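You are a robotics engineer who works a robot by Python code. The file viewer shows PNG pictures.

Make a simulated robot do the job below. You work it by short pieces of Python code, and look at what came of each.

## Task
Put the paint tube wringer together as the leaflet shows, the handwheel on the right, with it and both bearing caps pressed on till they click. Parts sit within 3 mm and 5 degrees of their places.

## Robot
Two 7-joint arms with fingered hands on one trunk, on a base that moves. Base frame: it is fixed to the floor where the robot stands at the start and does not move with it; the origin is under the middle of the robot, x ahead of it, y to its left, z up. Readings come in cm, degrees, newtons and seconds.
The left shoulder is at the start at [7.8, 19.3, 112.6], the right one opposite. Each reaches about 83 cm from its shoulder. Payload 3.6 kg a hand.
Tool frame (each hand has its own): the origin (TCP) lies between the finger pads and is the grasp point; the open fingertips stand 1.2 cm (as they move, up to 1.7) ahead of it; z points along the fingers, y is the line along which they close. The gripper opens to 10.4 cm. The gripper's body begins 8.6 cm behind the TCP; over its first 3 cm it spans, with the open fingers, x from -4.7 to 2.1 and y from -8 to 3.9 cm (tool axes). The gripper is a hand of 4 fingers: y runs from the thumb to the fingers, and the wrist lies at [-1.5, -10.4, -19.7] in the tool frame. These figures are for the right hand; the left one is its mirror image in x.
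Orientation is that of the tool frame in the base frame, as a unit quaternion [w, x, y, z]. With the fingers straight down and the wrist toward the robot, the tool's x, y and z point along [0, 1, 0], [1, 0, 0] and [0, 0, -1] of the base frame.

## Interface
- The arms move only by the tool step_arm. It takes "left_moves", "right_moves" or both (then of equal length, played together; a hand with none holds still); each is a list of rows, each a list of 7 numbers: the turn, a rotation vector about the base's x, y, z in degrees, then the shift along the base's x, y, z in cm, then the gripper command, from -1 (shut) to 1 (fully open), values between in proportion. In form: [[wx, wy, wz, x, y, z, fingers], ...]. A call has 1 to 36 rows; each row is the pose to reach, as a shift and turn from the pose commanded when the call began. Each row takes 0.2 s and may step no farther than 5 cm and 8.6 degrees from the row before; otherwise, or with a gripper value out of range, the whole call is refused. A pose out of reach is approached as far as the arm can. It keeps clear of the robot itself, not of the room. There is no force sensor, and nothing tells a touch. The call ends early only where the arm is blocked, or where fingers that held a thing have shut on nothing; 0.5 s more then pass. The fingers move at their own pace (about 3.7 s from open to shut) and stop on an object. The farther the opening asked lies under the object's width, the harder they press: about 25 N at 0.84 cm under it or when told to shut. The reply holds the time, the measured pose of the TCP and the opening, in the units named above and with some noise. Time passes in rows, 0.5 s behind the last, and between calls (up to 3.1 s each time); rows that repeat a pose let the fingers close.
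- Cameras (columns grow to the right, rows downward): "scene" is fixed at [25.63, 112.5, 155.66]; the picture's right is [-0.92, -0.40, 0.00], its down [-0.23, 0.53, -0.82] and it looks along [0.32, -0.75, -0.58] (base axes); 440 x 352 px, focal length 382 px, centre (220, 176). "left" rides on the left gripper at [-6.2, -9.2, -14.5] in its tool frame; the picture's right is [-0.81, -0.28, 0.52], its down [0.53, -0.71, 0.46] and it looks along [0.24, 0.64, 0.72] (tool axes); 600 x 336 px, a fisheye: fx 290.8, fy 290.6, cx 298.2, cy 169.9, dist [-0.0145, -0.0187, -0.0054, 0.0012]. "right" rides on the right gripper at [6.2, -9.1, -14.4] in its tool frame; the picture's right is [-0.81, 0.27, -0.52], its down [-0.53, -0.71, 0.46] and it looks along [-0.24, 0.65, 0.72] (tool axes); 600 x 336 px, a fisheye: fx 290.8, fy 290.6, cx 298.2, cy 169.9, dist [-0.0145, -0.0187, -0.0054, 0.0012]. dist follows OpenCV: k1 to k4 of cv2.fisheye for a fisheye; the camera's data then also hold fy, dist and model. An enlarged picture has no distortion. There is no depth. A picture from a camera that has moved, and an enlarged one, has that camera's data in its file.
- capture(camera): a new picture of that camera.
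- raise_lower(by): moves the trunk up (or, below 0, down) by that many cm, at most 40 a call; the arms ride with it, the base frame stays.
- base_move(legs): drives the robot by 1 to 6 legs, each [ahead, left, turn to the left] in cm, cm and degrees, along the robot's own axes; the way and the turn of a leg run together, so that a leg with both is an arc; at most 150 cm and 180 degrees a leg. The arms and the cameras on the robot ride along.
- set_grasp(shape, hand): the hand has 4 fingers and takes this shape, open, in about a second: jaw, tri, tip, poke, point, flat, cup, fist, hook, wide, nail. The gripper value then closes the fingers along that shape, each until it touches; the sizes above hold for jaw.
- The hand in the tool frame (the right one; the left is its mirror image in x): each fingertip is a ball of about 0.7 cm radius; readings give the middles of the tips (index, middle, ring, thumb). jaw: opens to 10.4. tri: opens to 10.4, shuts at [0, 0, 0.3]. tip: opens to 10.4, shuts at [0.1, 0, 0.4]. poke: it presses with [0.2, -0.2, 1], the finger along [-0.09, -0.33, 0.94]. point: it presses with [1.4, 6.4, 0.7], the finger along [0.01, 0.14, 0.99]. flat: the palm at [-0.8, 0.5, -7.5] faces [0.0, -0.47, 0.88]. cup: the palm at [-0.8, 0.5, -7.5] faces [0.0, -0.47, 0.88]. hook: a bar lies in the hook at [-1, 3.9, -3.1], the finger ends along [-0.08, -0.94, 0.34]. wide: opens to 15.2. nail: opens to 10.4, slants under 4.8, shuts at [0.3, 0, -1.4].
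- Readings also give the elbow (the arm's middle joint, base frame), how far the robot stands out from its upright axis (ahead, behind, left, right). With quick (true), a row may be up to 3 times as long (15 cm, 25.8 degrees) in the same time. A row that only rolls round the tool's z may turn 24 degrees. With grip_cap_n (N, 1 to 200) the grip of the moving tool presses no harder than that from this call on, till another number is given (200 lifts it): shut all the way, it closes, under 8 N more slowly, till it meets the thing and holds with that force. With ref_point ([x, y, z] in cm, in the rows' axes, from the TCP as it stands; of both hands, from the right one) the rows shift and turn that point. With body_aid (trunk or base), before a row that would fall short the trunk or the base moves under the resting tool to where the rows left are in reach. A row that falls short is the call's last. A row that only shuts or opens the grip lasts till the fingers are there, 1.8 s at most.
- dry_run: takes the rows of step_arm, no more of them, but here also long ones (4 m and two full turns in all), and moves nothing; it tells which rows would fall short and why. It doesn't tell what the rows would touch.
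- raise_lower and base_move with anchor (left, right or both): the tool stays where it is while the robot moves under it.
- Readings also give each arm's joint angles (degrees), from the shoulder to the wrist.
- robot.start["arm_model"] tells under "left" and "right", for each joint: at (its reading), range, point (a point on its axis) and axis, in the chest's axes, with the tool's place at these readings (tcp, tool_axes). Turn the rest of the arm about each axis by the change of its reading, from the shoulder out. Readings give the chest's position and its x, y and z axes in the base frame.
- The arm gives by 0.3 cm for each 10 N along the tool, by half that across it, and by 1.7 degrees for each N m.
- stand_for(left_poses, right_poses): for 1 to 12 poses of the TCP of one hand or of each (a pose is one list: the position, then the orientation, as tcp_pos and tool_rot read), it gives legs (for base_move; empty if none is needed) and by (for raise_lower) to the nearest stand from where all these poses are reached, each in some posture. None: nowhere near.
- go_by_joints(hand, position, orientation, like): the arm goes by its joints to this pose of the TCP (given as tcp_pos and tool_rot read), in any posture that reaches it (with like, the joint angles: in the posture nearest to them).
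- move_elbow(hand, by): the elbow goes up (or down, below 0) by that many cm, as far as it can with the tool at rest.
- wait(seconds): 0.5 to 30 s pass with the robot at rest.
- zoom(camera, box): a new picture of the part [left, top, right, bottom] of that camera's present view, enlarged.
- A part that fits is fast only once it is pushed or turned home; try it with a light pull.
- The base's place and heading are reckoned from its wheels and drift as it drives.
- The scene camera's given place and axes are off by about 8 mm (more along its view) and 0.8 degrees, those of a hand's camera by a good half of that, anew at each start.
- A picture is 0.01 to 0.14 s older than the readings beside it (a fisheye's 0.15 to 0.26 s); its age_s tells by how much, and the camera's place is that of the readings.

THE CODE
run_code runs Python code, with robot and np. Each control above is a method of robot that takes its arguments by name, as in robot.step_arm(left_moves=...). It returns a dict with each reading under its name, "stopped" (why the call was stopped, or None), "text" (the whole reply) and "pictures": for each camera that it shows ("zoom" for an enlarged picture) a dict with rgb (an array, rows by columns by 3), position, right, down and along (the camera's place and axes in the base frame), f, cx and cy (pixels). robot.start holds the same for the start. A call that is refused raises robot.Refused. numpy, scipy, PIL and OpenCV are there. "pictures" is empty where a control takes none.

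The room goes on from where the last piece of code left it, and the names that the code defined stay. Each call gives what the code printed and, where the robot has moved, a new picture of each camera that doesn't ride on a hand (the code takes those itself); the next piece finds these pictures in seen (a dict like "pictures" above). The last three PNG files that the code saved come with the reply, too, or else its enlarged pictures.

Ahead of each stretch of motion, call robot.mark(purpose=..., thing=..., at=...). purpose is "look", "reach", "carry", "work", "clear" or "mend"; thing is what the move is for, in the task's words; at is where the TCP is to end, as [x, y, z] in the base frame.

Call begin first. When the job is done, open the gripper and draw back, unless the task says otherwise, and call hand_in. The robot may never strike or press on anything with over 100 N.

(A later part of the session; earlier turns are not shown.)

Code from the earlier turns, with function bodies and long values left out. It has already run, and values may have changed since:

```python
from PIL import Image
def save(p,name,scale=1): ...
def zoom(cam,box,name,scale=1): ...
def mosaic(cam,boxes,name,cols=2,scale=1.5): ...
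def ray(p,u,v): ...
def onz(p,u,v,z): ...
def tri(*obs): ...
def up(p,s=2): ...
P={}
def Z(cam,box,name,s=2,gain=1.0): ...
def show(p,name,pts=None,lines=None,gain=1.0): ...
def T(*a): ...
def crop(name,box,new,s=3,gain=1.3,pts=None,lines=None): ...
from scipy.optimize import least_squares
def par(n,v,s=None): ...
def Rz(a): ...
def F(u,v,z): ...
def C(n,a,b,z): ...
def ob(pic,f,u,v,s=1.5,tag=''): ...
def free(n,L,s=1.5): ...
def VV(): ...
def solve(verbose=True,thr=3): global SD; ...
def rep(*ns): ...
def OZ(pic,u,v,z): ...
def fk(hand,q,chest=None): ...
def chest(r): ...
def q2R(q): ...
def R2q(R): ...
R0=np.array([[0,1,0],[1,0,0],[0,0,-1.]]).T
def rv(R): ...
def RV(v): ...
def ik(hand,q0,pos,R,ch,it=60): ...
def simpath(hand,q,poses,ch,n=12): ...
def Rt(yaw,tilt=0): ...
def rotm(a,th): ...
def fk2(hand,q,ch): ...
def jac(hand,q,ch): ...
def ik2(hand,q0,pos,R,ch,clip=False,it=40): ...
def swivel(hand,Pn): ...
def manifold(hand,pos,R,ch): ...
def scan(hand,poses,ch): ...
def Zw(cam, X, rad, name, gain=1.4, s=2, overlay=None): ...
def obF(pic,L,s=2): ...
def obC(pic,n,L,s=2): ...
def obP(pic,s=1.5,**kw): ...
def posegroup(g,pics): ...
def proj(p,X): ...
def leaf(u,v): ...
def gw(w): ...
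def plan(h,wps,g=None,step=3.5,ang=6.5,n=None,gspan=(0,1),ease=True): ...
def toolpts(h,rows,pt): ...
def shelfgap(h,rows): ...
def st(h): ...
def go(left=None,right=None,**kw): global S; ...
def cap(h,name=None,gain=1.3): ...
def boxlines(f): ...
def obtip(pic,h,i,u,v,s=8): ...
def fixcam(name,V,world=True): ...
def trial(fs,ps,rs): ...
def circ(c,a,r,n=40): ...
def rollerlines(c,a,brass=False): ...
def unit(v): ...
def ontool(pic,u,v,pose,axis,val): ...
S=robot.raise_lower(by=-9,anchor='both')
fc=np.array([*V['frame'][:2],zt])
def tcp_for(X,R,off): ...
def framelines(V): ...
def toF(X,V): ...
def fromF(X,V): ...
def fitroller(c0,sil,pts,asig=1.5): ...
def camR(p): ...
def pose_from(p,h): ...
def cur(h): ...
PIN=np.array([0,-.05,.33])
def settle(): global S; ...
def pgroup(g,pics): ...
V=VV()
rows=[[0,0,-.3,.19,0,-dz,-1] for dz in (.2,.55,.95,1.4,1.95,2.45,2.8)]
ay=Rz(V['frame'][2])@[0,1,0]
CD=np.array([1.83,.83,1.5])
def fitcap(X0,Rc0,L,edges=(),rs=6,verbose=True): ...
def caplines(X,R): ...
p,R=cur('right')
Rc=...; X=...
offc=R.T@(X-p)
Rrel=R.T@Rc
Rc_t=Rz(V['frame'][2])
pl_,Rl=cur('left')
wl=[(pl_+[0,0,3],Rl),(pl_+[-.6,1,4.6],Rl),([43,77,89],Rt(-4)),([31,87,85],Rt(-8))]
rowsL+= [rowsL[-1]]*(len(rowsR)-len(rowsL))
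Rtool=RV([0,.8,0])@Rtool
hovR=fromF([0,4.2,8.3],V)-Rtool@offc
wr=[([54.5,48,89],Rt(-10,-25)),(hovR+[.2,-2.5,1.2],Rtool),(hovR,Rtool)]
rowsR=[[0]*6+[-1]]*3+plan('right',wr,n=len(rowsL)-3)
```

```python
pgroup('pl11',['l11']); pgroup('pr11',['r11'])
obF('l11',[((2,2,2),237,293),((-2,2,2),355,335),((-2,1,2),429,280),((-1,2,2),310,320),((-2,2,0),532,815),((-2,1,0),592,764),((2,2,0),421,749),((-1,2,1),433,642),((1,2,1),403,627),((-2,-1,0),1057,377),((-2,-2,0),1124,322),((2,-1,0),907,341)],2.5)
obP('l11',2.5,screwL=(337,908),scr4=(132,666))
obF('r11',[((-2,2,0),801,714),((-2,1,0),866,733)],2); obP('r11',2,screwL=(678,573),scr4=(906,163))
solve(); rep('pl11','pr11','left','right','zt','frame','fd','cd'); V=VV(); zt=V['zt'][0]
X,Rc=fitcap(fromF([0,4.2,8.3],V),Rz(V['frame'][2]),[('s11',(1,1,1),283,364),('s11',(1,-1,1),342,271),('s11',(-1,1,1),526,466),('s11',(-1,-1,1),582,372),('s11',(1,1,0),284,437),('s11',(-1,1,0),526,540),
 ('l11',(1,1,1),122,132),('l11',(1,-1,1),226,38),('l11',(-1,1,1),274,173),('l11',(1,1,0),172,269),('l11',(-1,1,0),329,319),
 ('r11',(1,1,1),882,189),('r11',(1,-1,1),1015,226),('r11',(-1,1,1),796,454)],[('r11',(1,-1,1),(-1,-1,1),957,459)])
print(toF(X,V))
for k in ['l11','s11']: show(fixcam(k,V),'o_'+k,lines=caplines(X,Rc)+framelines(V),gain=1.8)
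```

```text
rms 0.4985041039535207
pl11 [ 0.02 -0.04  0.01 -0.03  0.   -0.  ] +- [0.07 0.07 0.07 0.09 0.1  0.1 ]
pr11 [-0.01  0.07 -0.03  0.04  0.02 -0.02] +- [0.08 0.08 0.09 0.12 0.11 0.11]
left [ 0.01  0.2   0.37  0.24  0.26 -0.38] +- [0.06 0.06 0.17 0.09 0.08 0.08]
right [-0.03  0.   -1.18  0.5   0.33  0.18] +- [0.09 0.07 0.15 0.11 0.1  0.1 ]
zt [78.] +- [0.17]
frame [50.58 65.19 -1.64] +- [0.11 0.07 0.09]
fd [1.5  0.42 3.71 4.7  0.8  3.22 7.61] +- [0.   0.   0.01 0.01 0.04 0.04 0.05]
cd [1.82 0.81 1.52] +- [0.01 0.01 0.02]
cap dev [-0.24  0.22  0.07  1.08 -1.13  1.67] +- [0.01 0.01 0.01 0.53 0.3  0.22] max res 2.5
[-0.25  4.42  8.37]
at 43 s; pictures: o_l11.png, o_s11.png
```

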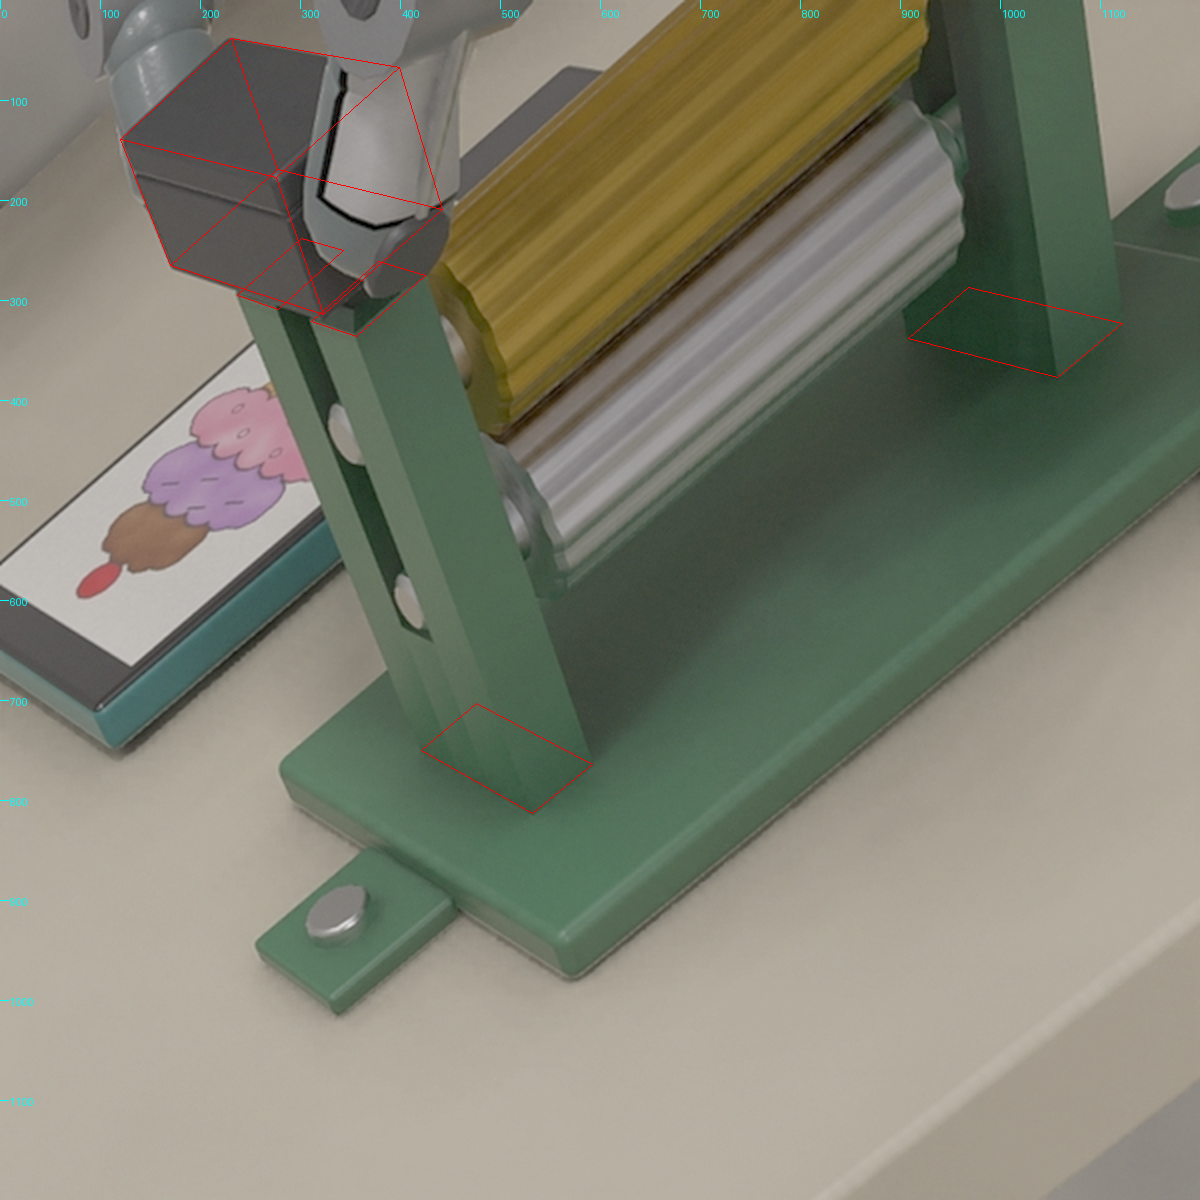

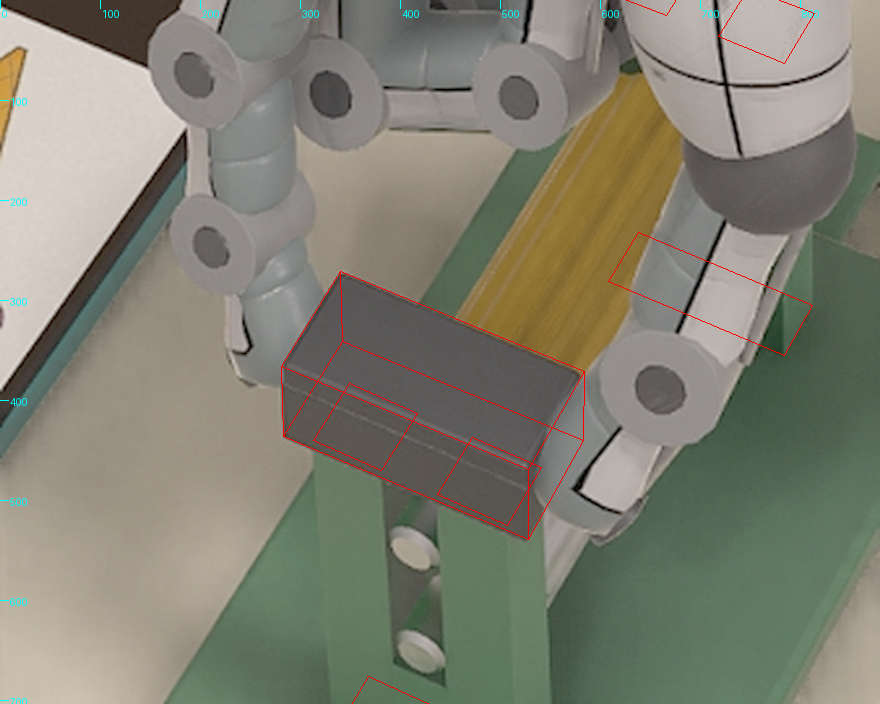

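```python
p,R=cur('right')
corr=[-1.0,1.1,-1.65,.24,-.22]
rows=[[k*c for c in corr]+[-dz,-1] for k,dz in ((.7,.12),(1,.3),(1,.5),(1,.7),(1,.9),(1,1.1))]
go(right=rows,ref_point=(X-p).tolist())
def look_cap(tag,v,zb):
    V=VV()
    Zw('scene',fromF([0,v,7.5],V),5,'s'+tag,gain=1.8); Zw('left',fromF([0,v,7.2],V),4.2,'l'+tag,gain=1.8)
    P['l'+tag].update({k:P['l11'][k] for k in ('position','right','down','along','pose')})
    for k in 'sl': show(fixcam(k+tag,V),k+tag,pts=[fromF([a*CD[0],v+b*CD[1],zb+z*CD[2]],V) for a in (1,-1) for b in (1,-1) for z in (0,1)],gain=1.8)
look_cap('12',4.2,7.27)
```

```text
{"right joints allow a turn about the tool's z of": [20.0, -130.0]}
right tcp [50.78 69.18 86.72] rot vs down [24.98 -0.29 -3.13] w 3.26 q [128.6, -13.3, -92.5, 89.1, -130.1, 78.2, -60.1] elbow [43.35, 31.41, 105.56] 
   tips [[0.0, 2.19, 0.24], [-0.84, -0.18, -5.83], [-2.53, -0.43, -6.5], [0.15, -2.41, 0.34]] chest [12.0, 40.44, 105.28] t 44.7
at 45 s; pictures: scene, s12.png, l12.png
```

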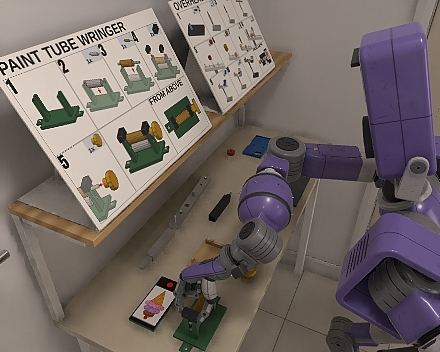

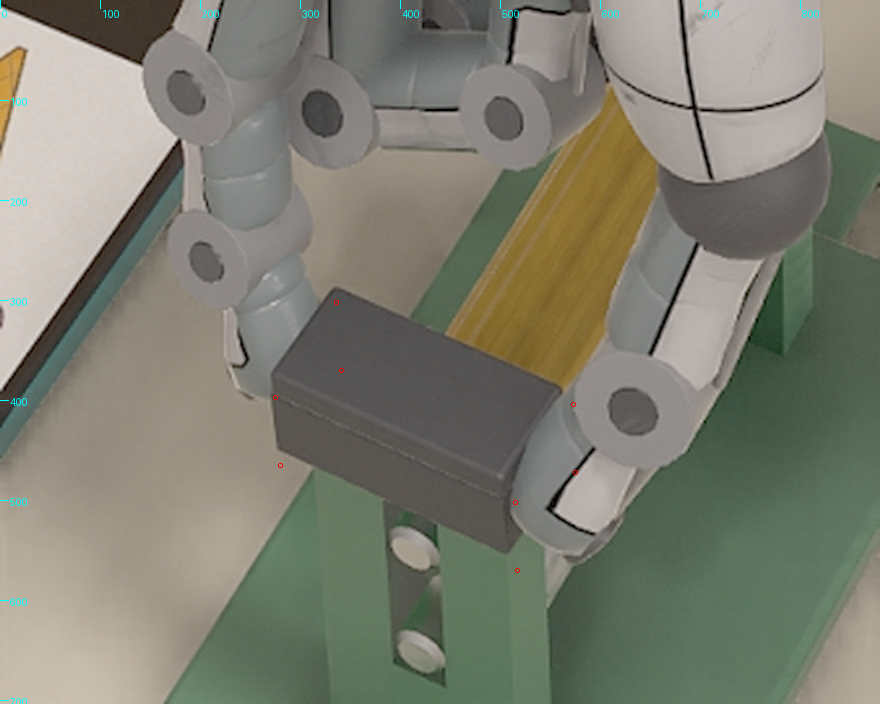

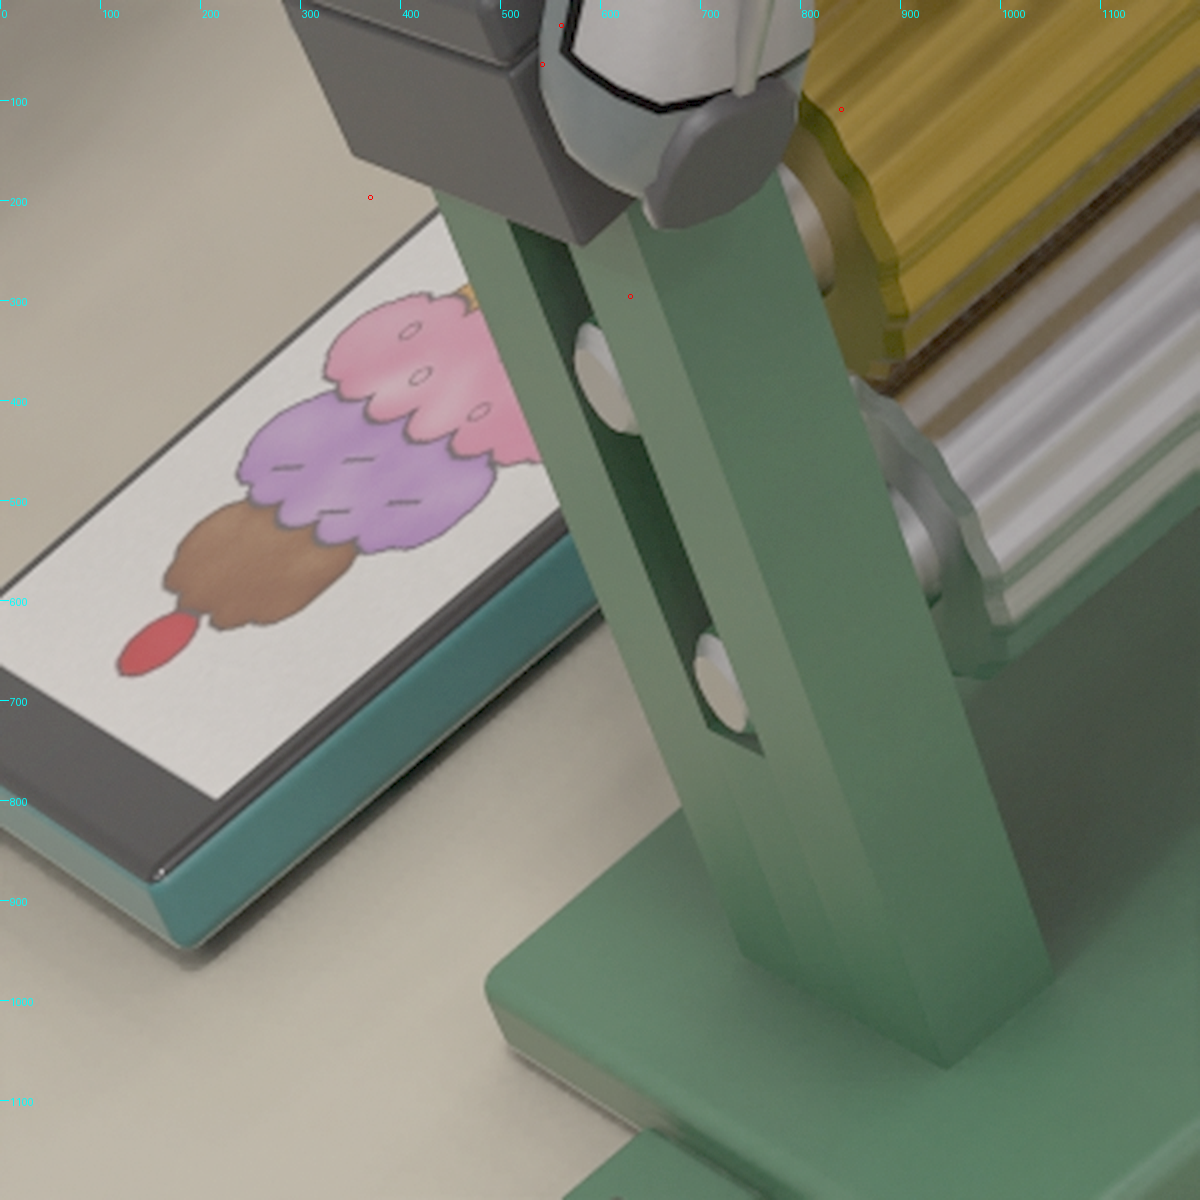

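```python
settle(); st('right')
def Zc(cam,X,rad,name,gain=1.8):
    # zoom and recentre until X is mid-picture
    X=np.array(X,float); Y=X.copy()
    for i in range(3):
        p=Zw(cam,Y,rad,name,gain); o,d=ray(p,p['rgb'].shape[1]/2,p['rgb'].shape[0]/2); e=(X-o)-d*((X-o)@d)
        if np.linalg.norm(e)<.2*rad: break
        Y+=e
    return p
def look_cap(tag,v,zb):
    V=VV()
    Zw('scene',fromF([0,v,7.5],V),5,'s'+tag,gain=1.8); Zc('left',fromF([0,v,7.2],V),4.5,'l'+tag,gain=1.8)
    P['l'+tag].update({k:P['l11'][k] for k in ('position','right','down','along','pose')})
    for k in 'sl': show(fixcam(k+tag,V),k+tag,pts=[fromF([a*CD[0],v+b*CD[1],zb+z*CD[2]],V) for a in (1,-1) for b in (1,-1) for z in (0,1)]+[F(-1,2,1)(V),F(1,2,1)(V),F(-2,-1,0)(V)],gain=1.8)
look_cap('13',4.2,7.27); Z('right',[235,175,335,275],'r13',gain=2.0);
```

```text
right tcp [50.89 69.14 86.62] rot vs down [24.79 -0.33 -3.2 ] w 3.01 q [128.4, -13.5, -92.8, 88.9, -130.2, 78.2, -60.0] elbow [43.47, 31.47, 105.28] 
   tips [[-0.07, 2.28, 0.36], [-0.84, -0.18, -5.83], [-2.53, -0.43, -6.5], [-0.01, -2.37, 0.27]] chest [12.02, 40.48, 105.28] t 45.2
Traceback (most recent call last):
  File "code51", line 12, in look_cap
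    Zw('scene',fromF([0,v,7.5],V),5,'s'+tag,gain=1.8); Zc('left',fromF([0,v,7.2],V),4.5,'l'+tag,gain=1.8)
                                                       ~~^^^^^^^^^^^^^^^^^^^^^^^^^^^^^^^^^^^^^^^^^^^^^^^^
  File "code51", line 6, in Zc
    p=Zw(cam,Y,rad,name,gain); o,d=ray(p,p['rgb'].shape[1]/2,p['rgb'].shape[0]/2); e=(X-o)-d*((X-o)@d)
  File "code18", line 10, in Zw
    return Z(cam,box,name,s=s,gain=gain)
  File "code4", line 34, in Z
    p=up(robot.zoom(camera=cam,box=[int(round(b)) for b in box])['pictures']['zoom'],s); P[name]=p
         ~~~~~~~~~~^^^^^^^^^^^^^^^^^^^^^^^^^^^^^^^^^^^^^^^^^^^^^
Refused: the box must be [left, top, right, bottom]
at 45 s; pictures: scene, s13.png, l13.png
```

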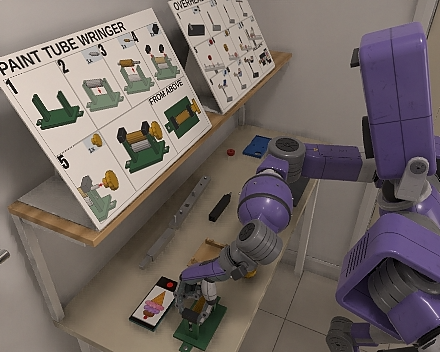

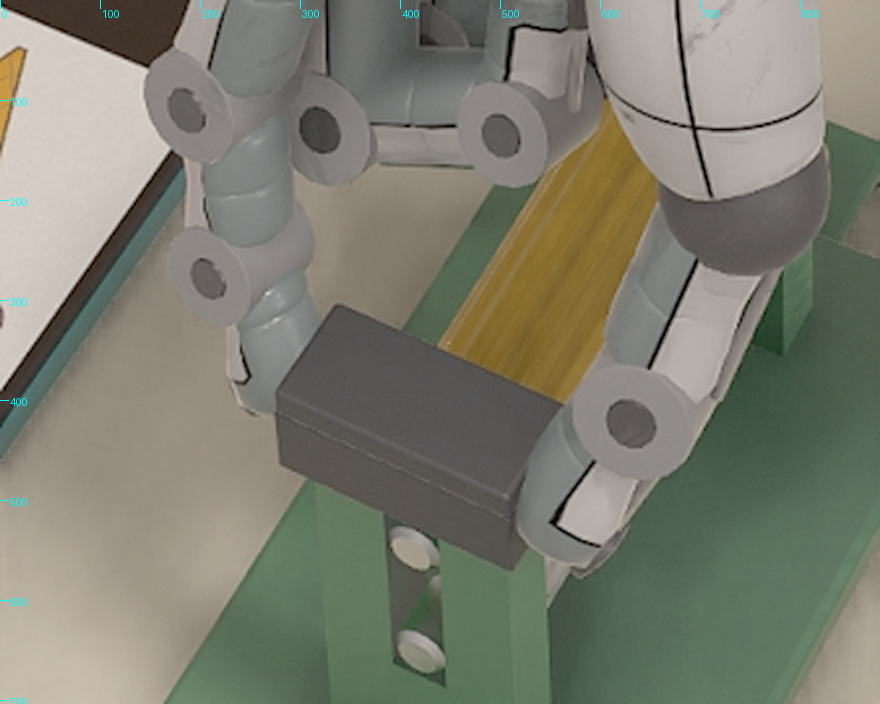

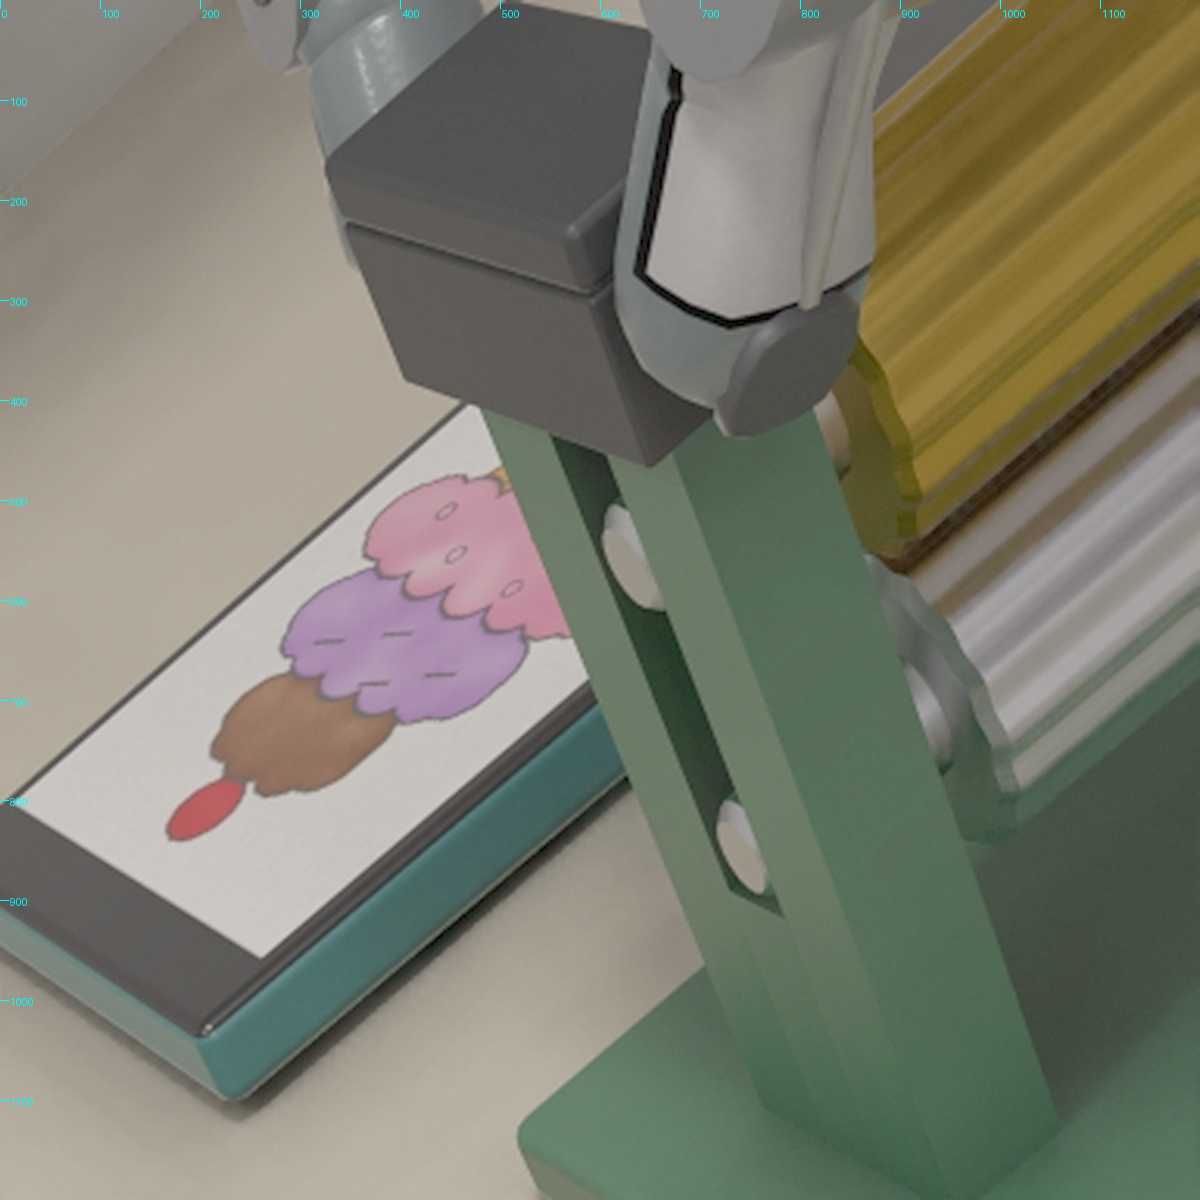

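```python
def fe_box(cam,X,rad):
    p=robot.capture(camera=cam)['pictures'][cam]; u,v=proj(p,X)[0]; r=rad*p['f']/np.linalg.norm(np.array(X)-p['position']); return u,v,r
def look_cap(tag,v,zb):
    V=VV()
    Zw('scene',fromF([0,v,7.5],V),5,'s'+tag,gain=1.8)
    u,w,r=fe_box('left',fromF([0,v,7.2],V),4.5); Z('left',[u-r,w-r-18,u+r,w+r-18],'l'+tag,gain=1.8)
    P['l'+tag].update({k:P['l11'][k] for k in ('position','right','down','along','pose')})
    for k in 'sl': show(fixcam(k+tag,V),k+tag,pts=[fromF([a*CD[0],v+b*CD[1],zb+z*CD[2]],V) for a in (1,-1) for b in (1,-1) for z in (0,1)]+[F(-1,2,1)(V),F(1,2,1)(V),F(-2,-1,0)(V)],gain=1.8)
p,R=cur('right')
robot.mark(purpose='work',thing='first bearing cap: press on till it clicks',at=(p+[0,0,-.8]).tolist())
go(right=[[0,0,0,-.07,0,-dz,-1] for dz in (.25,.5,.7,.9,1.1,1.3)]); settle(); st('right')
look_cap('14',4.2,6.6)
```

```text
{"right joints allow a turn about the tool's z of": [20.0, -130.0]}
right tcp [50.81 69.12 85.72] rot vs down [25.16 -0.65 -3.18] w 3.22 q [125.1, -13.2, -91.9, 89.4, -133.6, 79.4, -60.7] elbow [43.32, 31.23, 103.64] 
   tips [[0.14, 2.24, 0.24], [-0.84, -0.18, -5.83], [-2.53, -0.43, -6.5], [0.14, -2.28, 0.31]] chest [11.92, 40.42, 105.39] t 46.9
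right tcp [50.82 69.12 85.73] rot vs down [25.16 -0.74 -3.06] w 3.17 q [125.1, -13.2, -91.9, 89.5, -133.7, 79.4, -60.7] elbow [43.32, 31.23, 103.64] 
   tips [[0.14, 2.24, 0.24], [-0.84, -0.18, -5.83], [-2.53, -0.43, -6.5], [0.14, -2.28, 0.31]] chest [11.92, 40.42, 105.39] t 47.4
Traceback (most recent call last):
  File "code52", line 12, in <module>
    look_cap('14',4.2,6.6)
    ~~~~~~~~^^^^^^^^^^^^^^
  File "code52", line 6, in look_cap
    u,w,r=fe_box('left',fromF([0,v,7.2],V),4.5); Z('left',[u-r,w-r-18,u+r,w+r-18],'l'+tag,gain=1.8)
                                                 ~^^^^^^^^^^^^^^^^^^^^^^^^^^^^^^^^^^^^^^^^^^^^^^^^^
  File "code4", line 34, in Z
    p=up(robot.zoom(camera=cam,box=[int(round(b)) for b in box])['pictures']['zoom'],s); P[name]=p
         ~~~~~~~~~~^^^^^^^^^^^^^^^^^^^^^^^^^^^^^^^^^^^^^^^^^^^^^
Refused: -61 is not a number from 0 to 336
at 47 s; pictures: scene, s14.png
```

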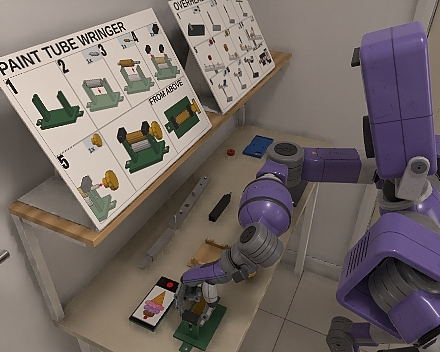

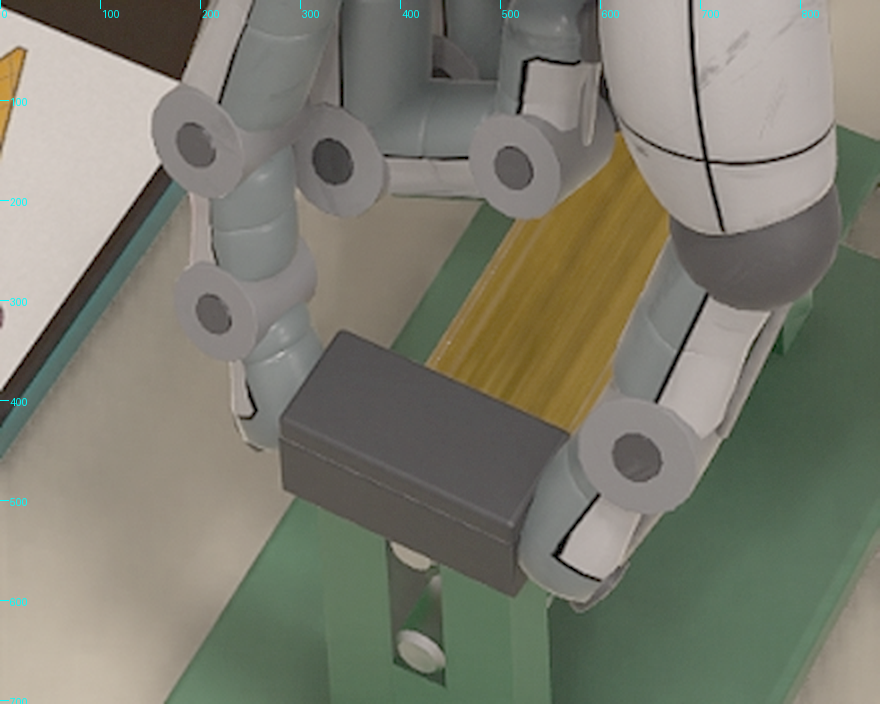

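```python
def look_cap(tag,v,zb):
    V=VV()
    Zw('scene',fromF([0,v,7.5],V),5,'s'+tag,gain=1.8)
    Zw('left',fromF([0,v,9.0],V),4.8,'l'+tag,gain=1.8)
    P['l'+tag].update({k:P['l11'][k] for k in ('position','right','down','along','pose')})
    for k in 'sl': show(fixcam(k+tag,V),k+tag,pts=[fromF([a*CD[0],v+b*CD[1],zb+z*CD[2]],V) for a in (1,-1) for b in (1,-1) for z in (0,1)]+[F(-1,2,1)(V),F(1,2,1)(V),F(-2,-1,0)(V)],gain=1.8)
look_cap('14',4.2,6.6)
def onplaneF(pic,u,v,axis,val):
    V=VV(); o,d=ray(fixcam(pic,V),u,v); o=toF(o,V); d=d@Rz(V['frame'][2]); return o+d*(val-o[axis])/d[axis]
print('bottom',onplaneF('s14',283,490,1,5.03),onplaneF('s14',516,597,1,5.03),'seam',onplaneF('s14',281,438,1,5.03),onplaneF('s14',514,545,1,5.03),'top',onplaneF('s14',513,525,1,5.03))
# upright's top: chamfer corner from l9
print('tip top',[onplaneF('l9_rol',636,365,2,z) for z in (7.75,7.8,7.85)])
# rectify leaflet drawing
o=V['lfBL']; ex=unit(V['lfBR']-o); ey=unit(V['lfTR']-V['lfBR']); n=np.cross(ex,ey)
def lf(pic,u,v):
    a,d=ray(fixcam(pic,V),u,v); X=a+d*((o-a)@n)/(d@n)-o; return np.array([X@ex,X@ey])
known=[((-4,6,.8),(551,932)),((-4,6,0),(573,957)),((-4,-6,.8),(899,766)),((-4,-6,0),(921,793)),((4,-6,.8),(923,543)),((4,-6,0),(946,573)),((-1.5,4.7,.8),(589,853)),((-1.5,3.7,.8),(618,839)),((1.5,3.7,.8),(622,762)),((-1.5,-3.7,.8),(837,734)),((-1.5,-4.7,.8),(866,719)),((1.5,-4.7,.8),(875,636)),((-.42,-4.7,3.2),(801,603))]
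capp=[((-1.83,5.03,0),(407,668)),((-1.83,3.37,0),(455,644)),((-1.83,5.03,1),(356,613)),((-1.83,3.37,1),(404,587)),((1.83,3.37,1),(404,480)),((1.83,5.03,1),(354,506)),((-1.83,-3.37,0),(657,537)),((-1.83,-5.03,0),(708,511)),((-1.83,-3.37,1),(607,477)),((-1.83,-5.03,1),(659,450)),((1.83,-5.03,1),(665,337)),((1.83,-3.37,1),(611,365))]
def res(x):
    A=x[:8].reshape(2,4); r=[]
    for X,uv in known: r+=list(A@np.r_[X,1]-lf('l_leaf',*uv))
    for X,uv in capp: r+=list(A@np.r_[X[:2],x[8]+X[2]*x[9],1]-lf('l_leaf',*uv))
    a,b=A[0,:3],A[1,:3]; return np.r_[r,20*(a@b),20*(a@a-b@b)]
s=least_squares(res,np.r_[.3,-.7,0,0,.3,.1,.7,0,6.6,1.5]); print('leaflet cap bottom,height',s.x[8:],np.abs(s.fun).max())
```

```text
bottom [1.82 5.03 6.72] [-1.78  5.03  6.63] seam [1.79 5.03 7.9 ] [-1.78  5.03  7.79] top [-1.78  5.03  8.23]
tip top [array([-1.34, -4.55,  7.75]), array([-1.37, -4.55,  7.8 ]), array([-1.39, -4.56,  7.85])]
leaflet cap bottom,height [6.67 1.62] 0.025517051325977036
at 47 s; pictures: s14.png, l14.png
```

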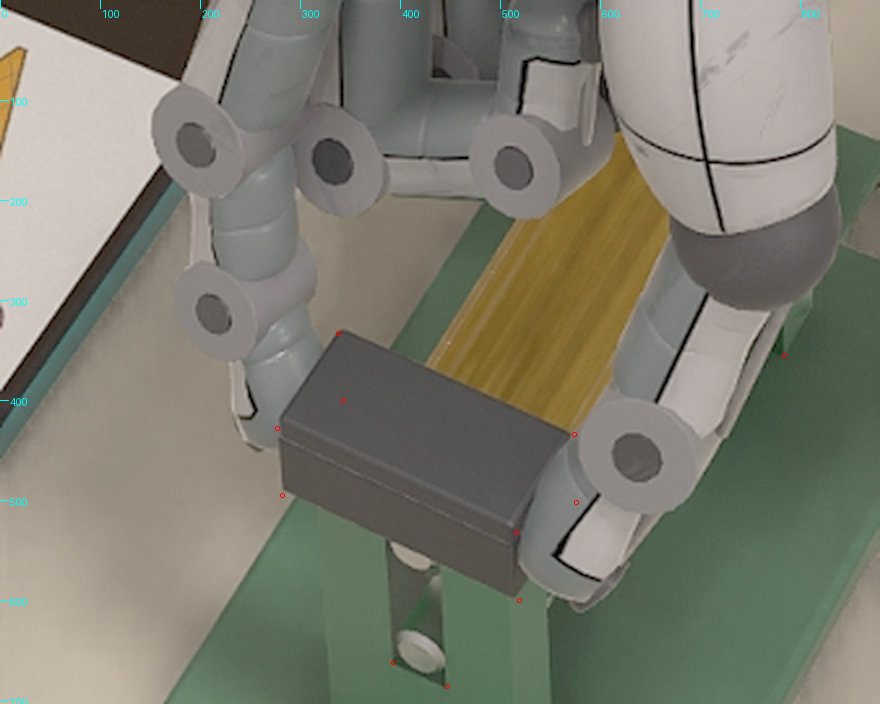

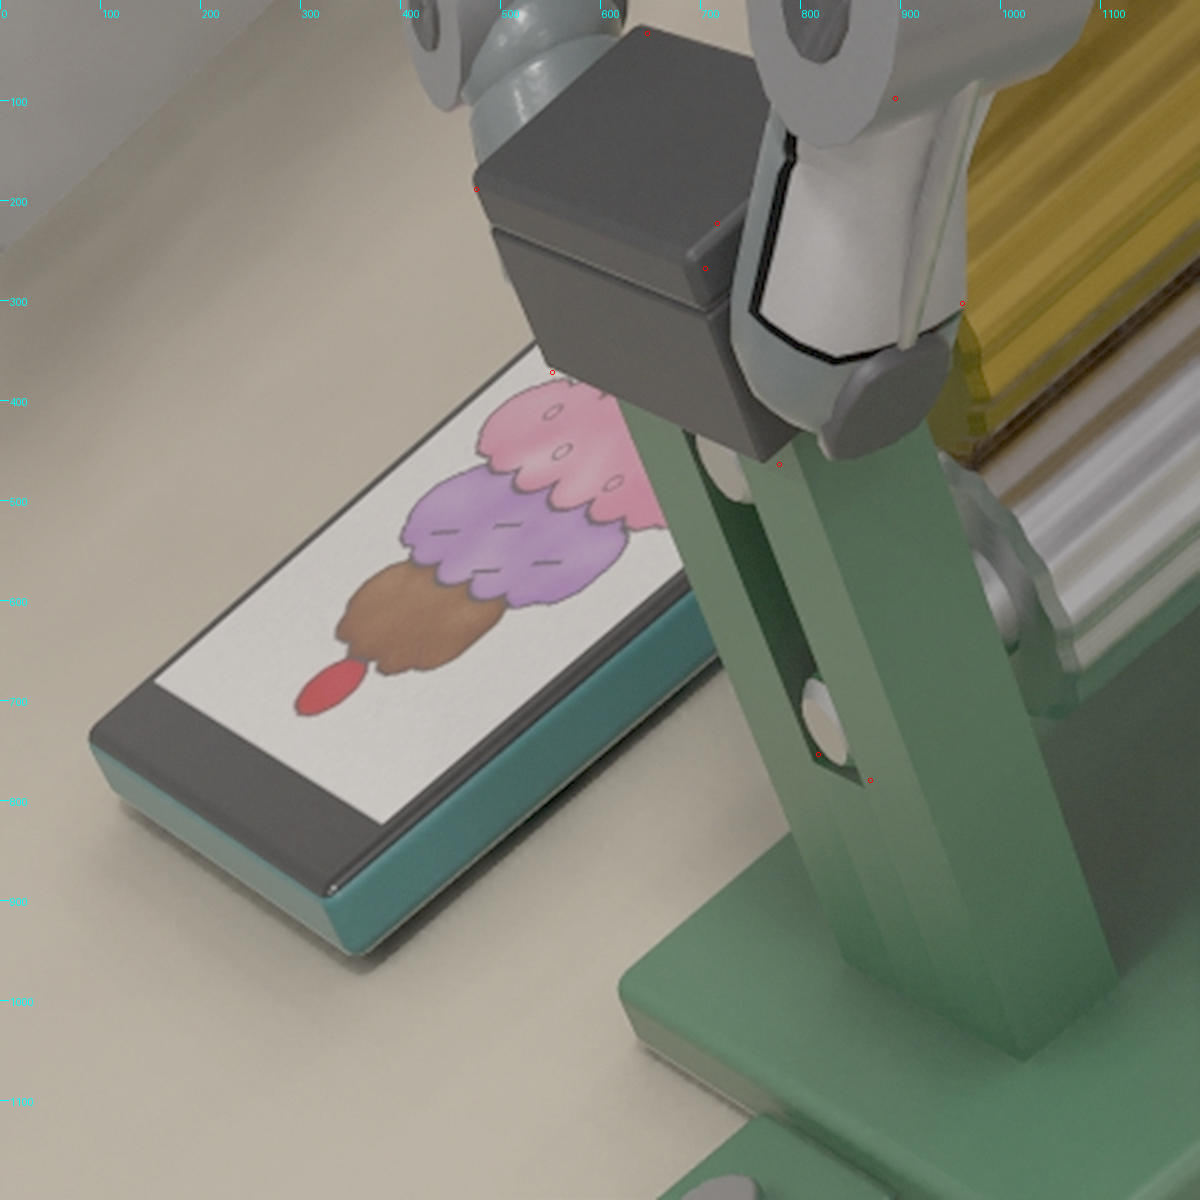

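```python
go(right=[[0,0,0,0,0,dz,-1] for dz in (-.15,-.3,-.3,.1,.55,.85,1.05)]); settle(); st('right')
look_cap('15',4.2,6.67)
```

```text
{"right joints allow a turn about the tool's z of": [20.0, -130.0]}
right tcp [50.75 69.2  85.96] rot vs down [24.7  -0.31 -3.21] w 2.97 q [125.6, -13.5, -91.5, 89.0, -132.7, 79.8, -61.2] elbow [43.33, 31.57, 103.94] 
   tips [[-0.01, 2.19, 0.32], [-0.84, -0.18, -5.83], [-2.53, -0.4, -6.61], [-0.03, -2.29, 0.33]] chest [12.04, 40.58, 105.27] t 49.2
right tcp [50.75 69.07 86.18] rot vs down [24.77 -0.4  -3.46] w 3.1 q [125.8, -13.4, -91.3, 89.2, -132.6, 80.0, -61.1] elbow [43.38, 31.8, 104.14] 
   tips [[0.38, 2.28, 0.43], [-0.84, -0.18, -5.83], [-2.57, -0.39, -6.51], [-0.03, -2.29, 0.33]] chest [12.0, 40.53, 105.28] t 49.7
at 50 s; pictures: scene, s15.png, l15.png
```

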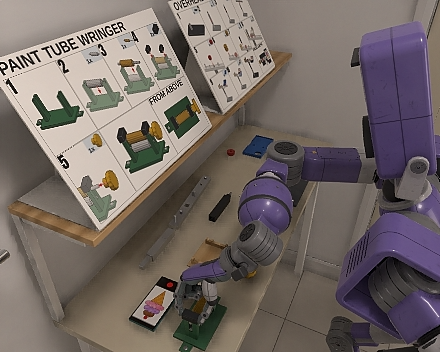

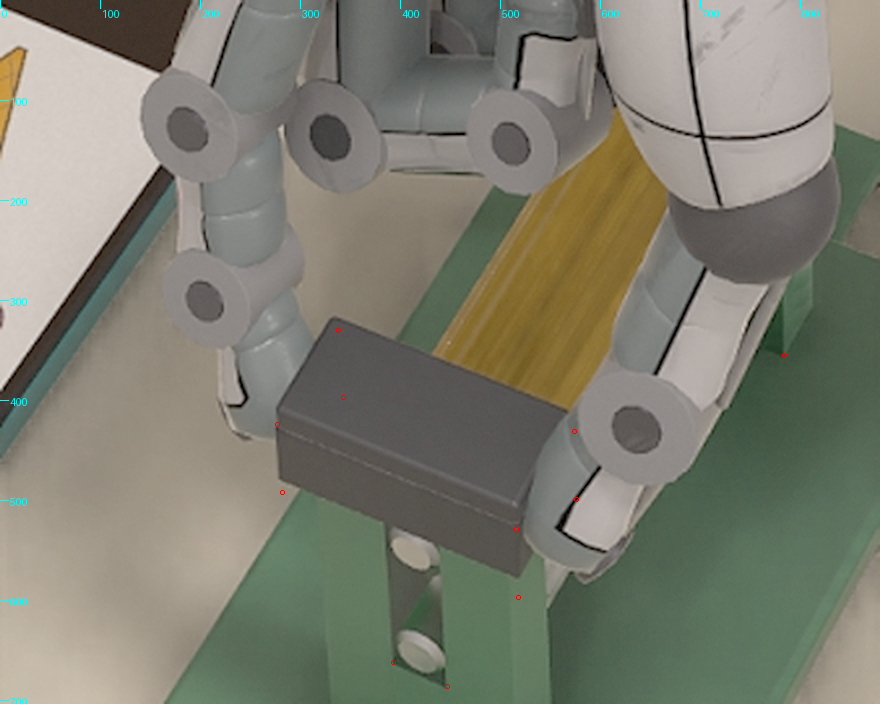

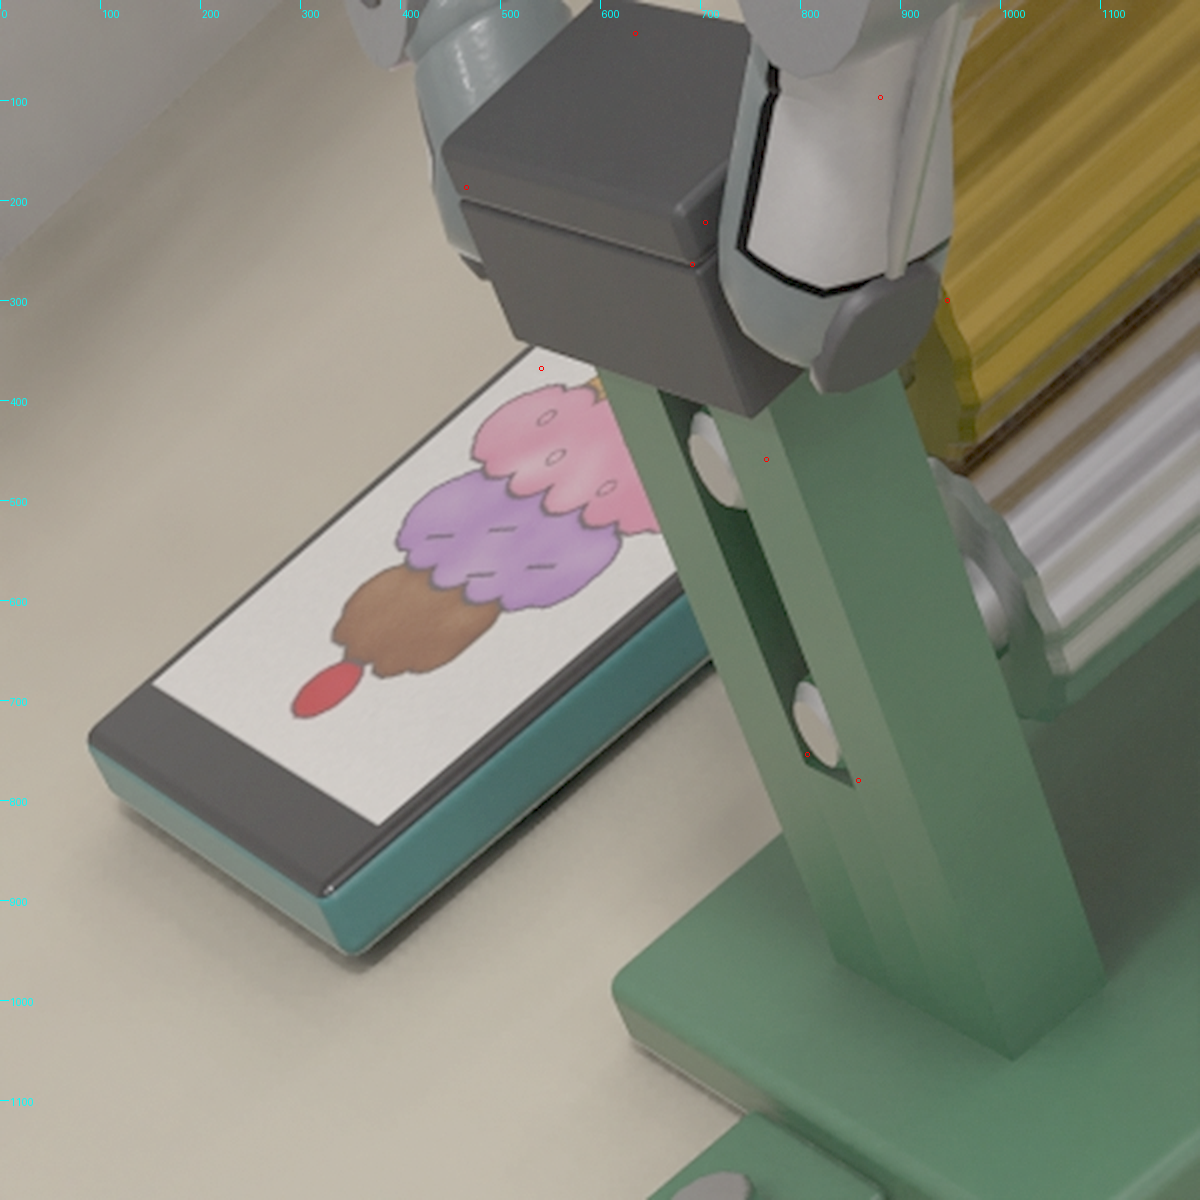

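```python
Z('right',[235,175,335,275],'r15',gain=2.0)
p,R=cur('right')
robot.mark(purpose='work',thing='first bearing cap: lift clear and press home again',at=(p+[0,0,-.5]).tolist())
go(right=[[0,0,0,0,0,dz,-1] for dz in (.4,.9,1.3,1.5)]); settle(); st('right')
Z('right',[235,175,335,275],'r16',gain=2.0)
look_cap('16',4.2,8.6)
Image.fromarray(np.concatenate([np.array(Image.open(k+'.png'))[:1200,400:1100] for k in ('r15','r16')],1)).save('r1516.png')
```

```text
{"right joints allow a turn about the tool's z of": [20.0, -80.0]}
right tcp [50.83 69.22 87.78] rot vs down [24.79 -0.33 -3.24] w 3.28 q [127.3, -13.5, -89.7, 89.0, -131.0, 80.7, -62.2] elbow [43.35, 31.44, 104.83] 
   tips [[-0.1, 2.2, 0.35], [-0.84, -0.18, -5.83], [-2.56, -0.39, -6.48], [0.45, -2.45, 0.24]] chest [12.02, 40.55, 105.28] t 50.9
right tcp [50.82 69.23 87.77] rot vs down [24.79 -0.33 -3.23] w 3.31 q [127.2, -13.5, -89.7, 89.0, -131.1, 80.7, -62.2] elbow [43.35, 31.44, 104.83] 
   tips [[-0.06, 2.23, 0.35], [-0.84, -0.18, -5.83], [-2.56, -0.39, -6.48], [0.45, -2.45, 0.24]] chest [12.01, 40.55, 105.28] t 51.4
at 51 s; pictures: scene, s16.png, l16.png, r1516.png
```

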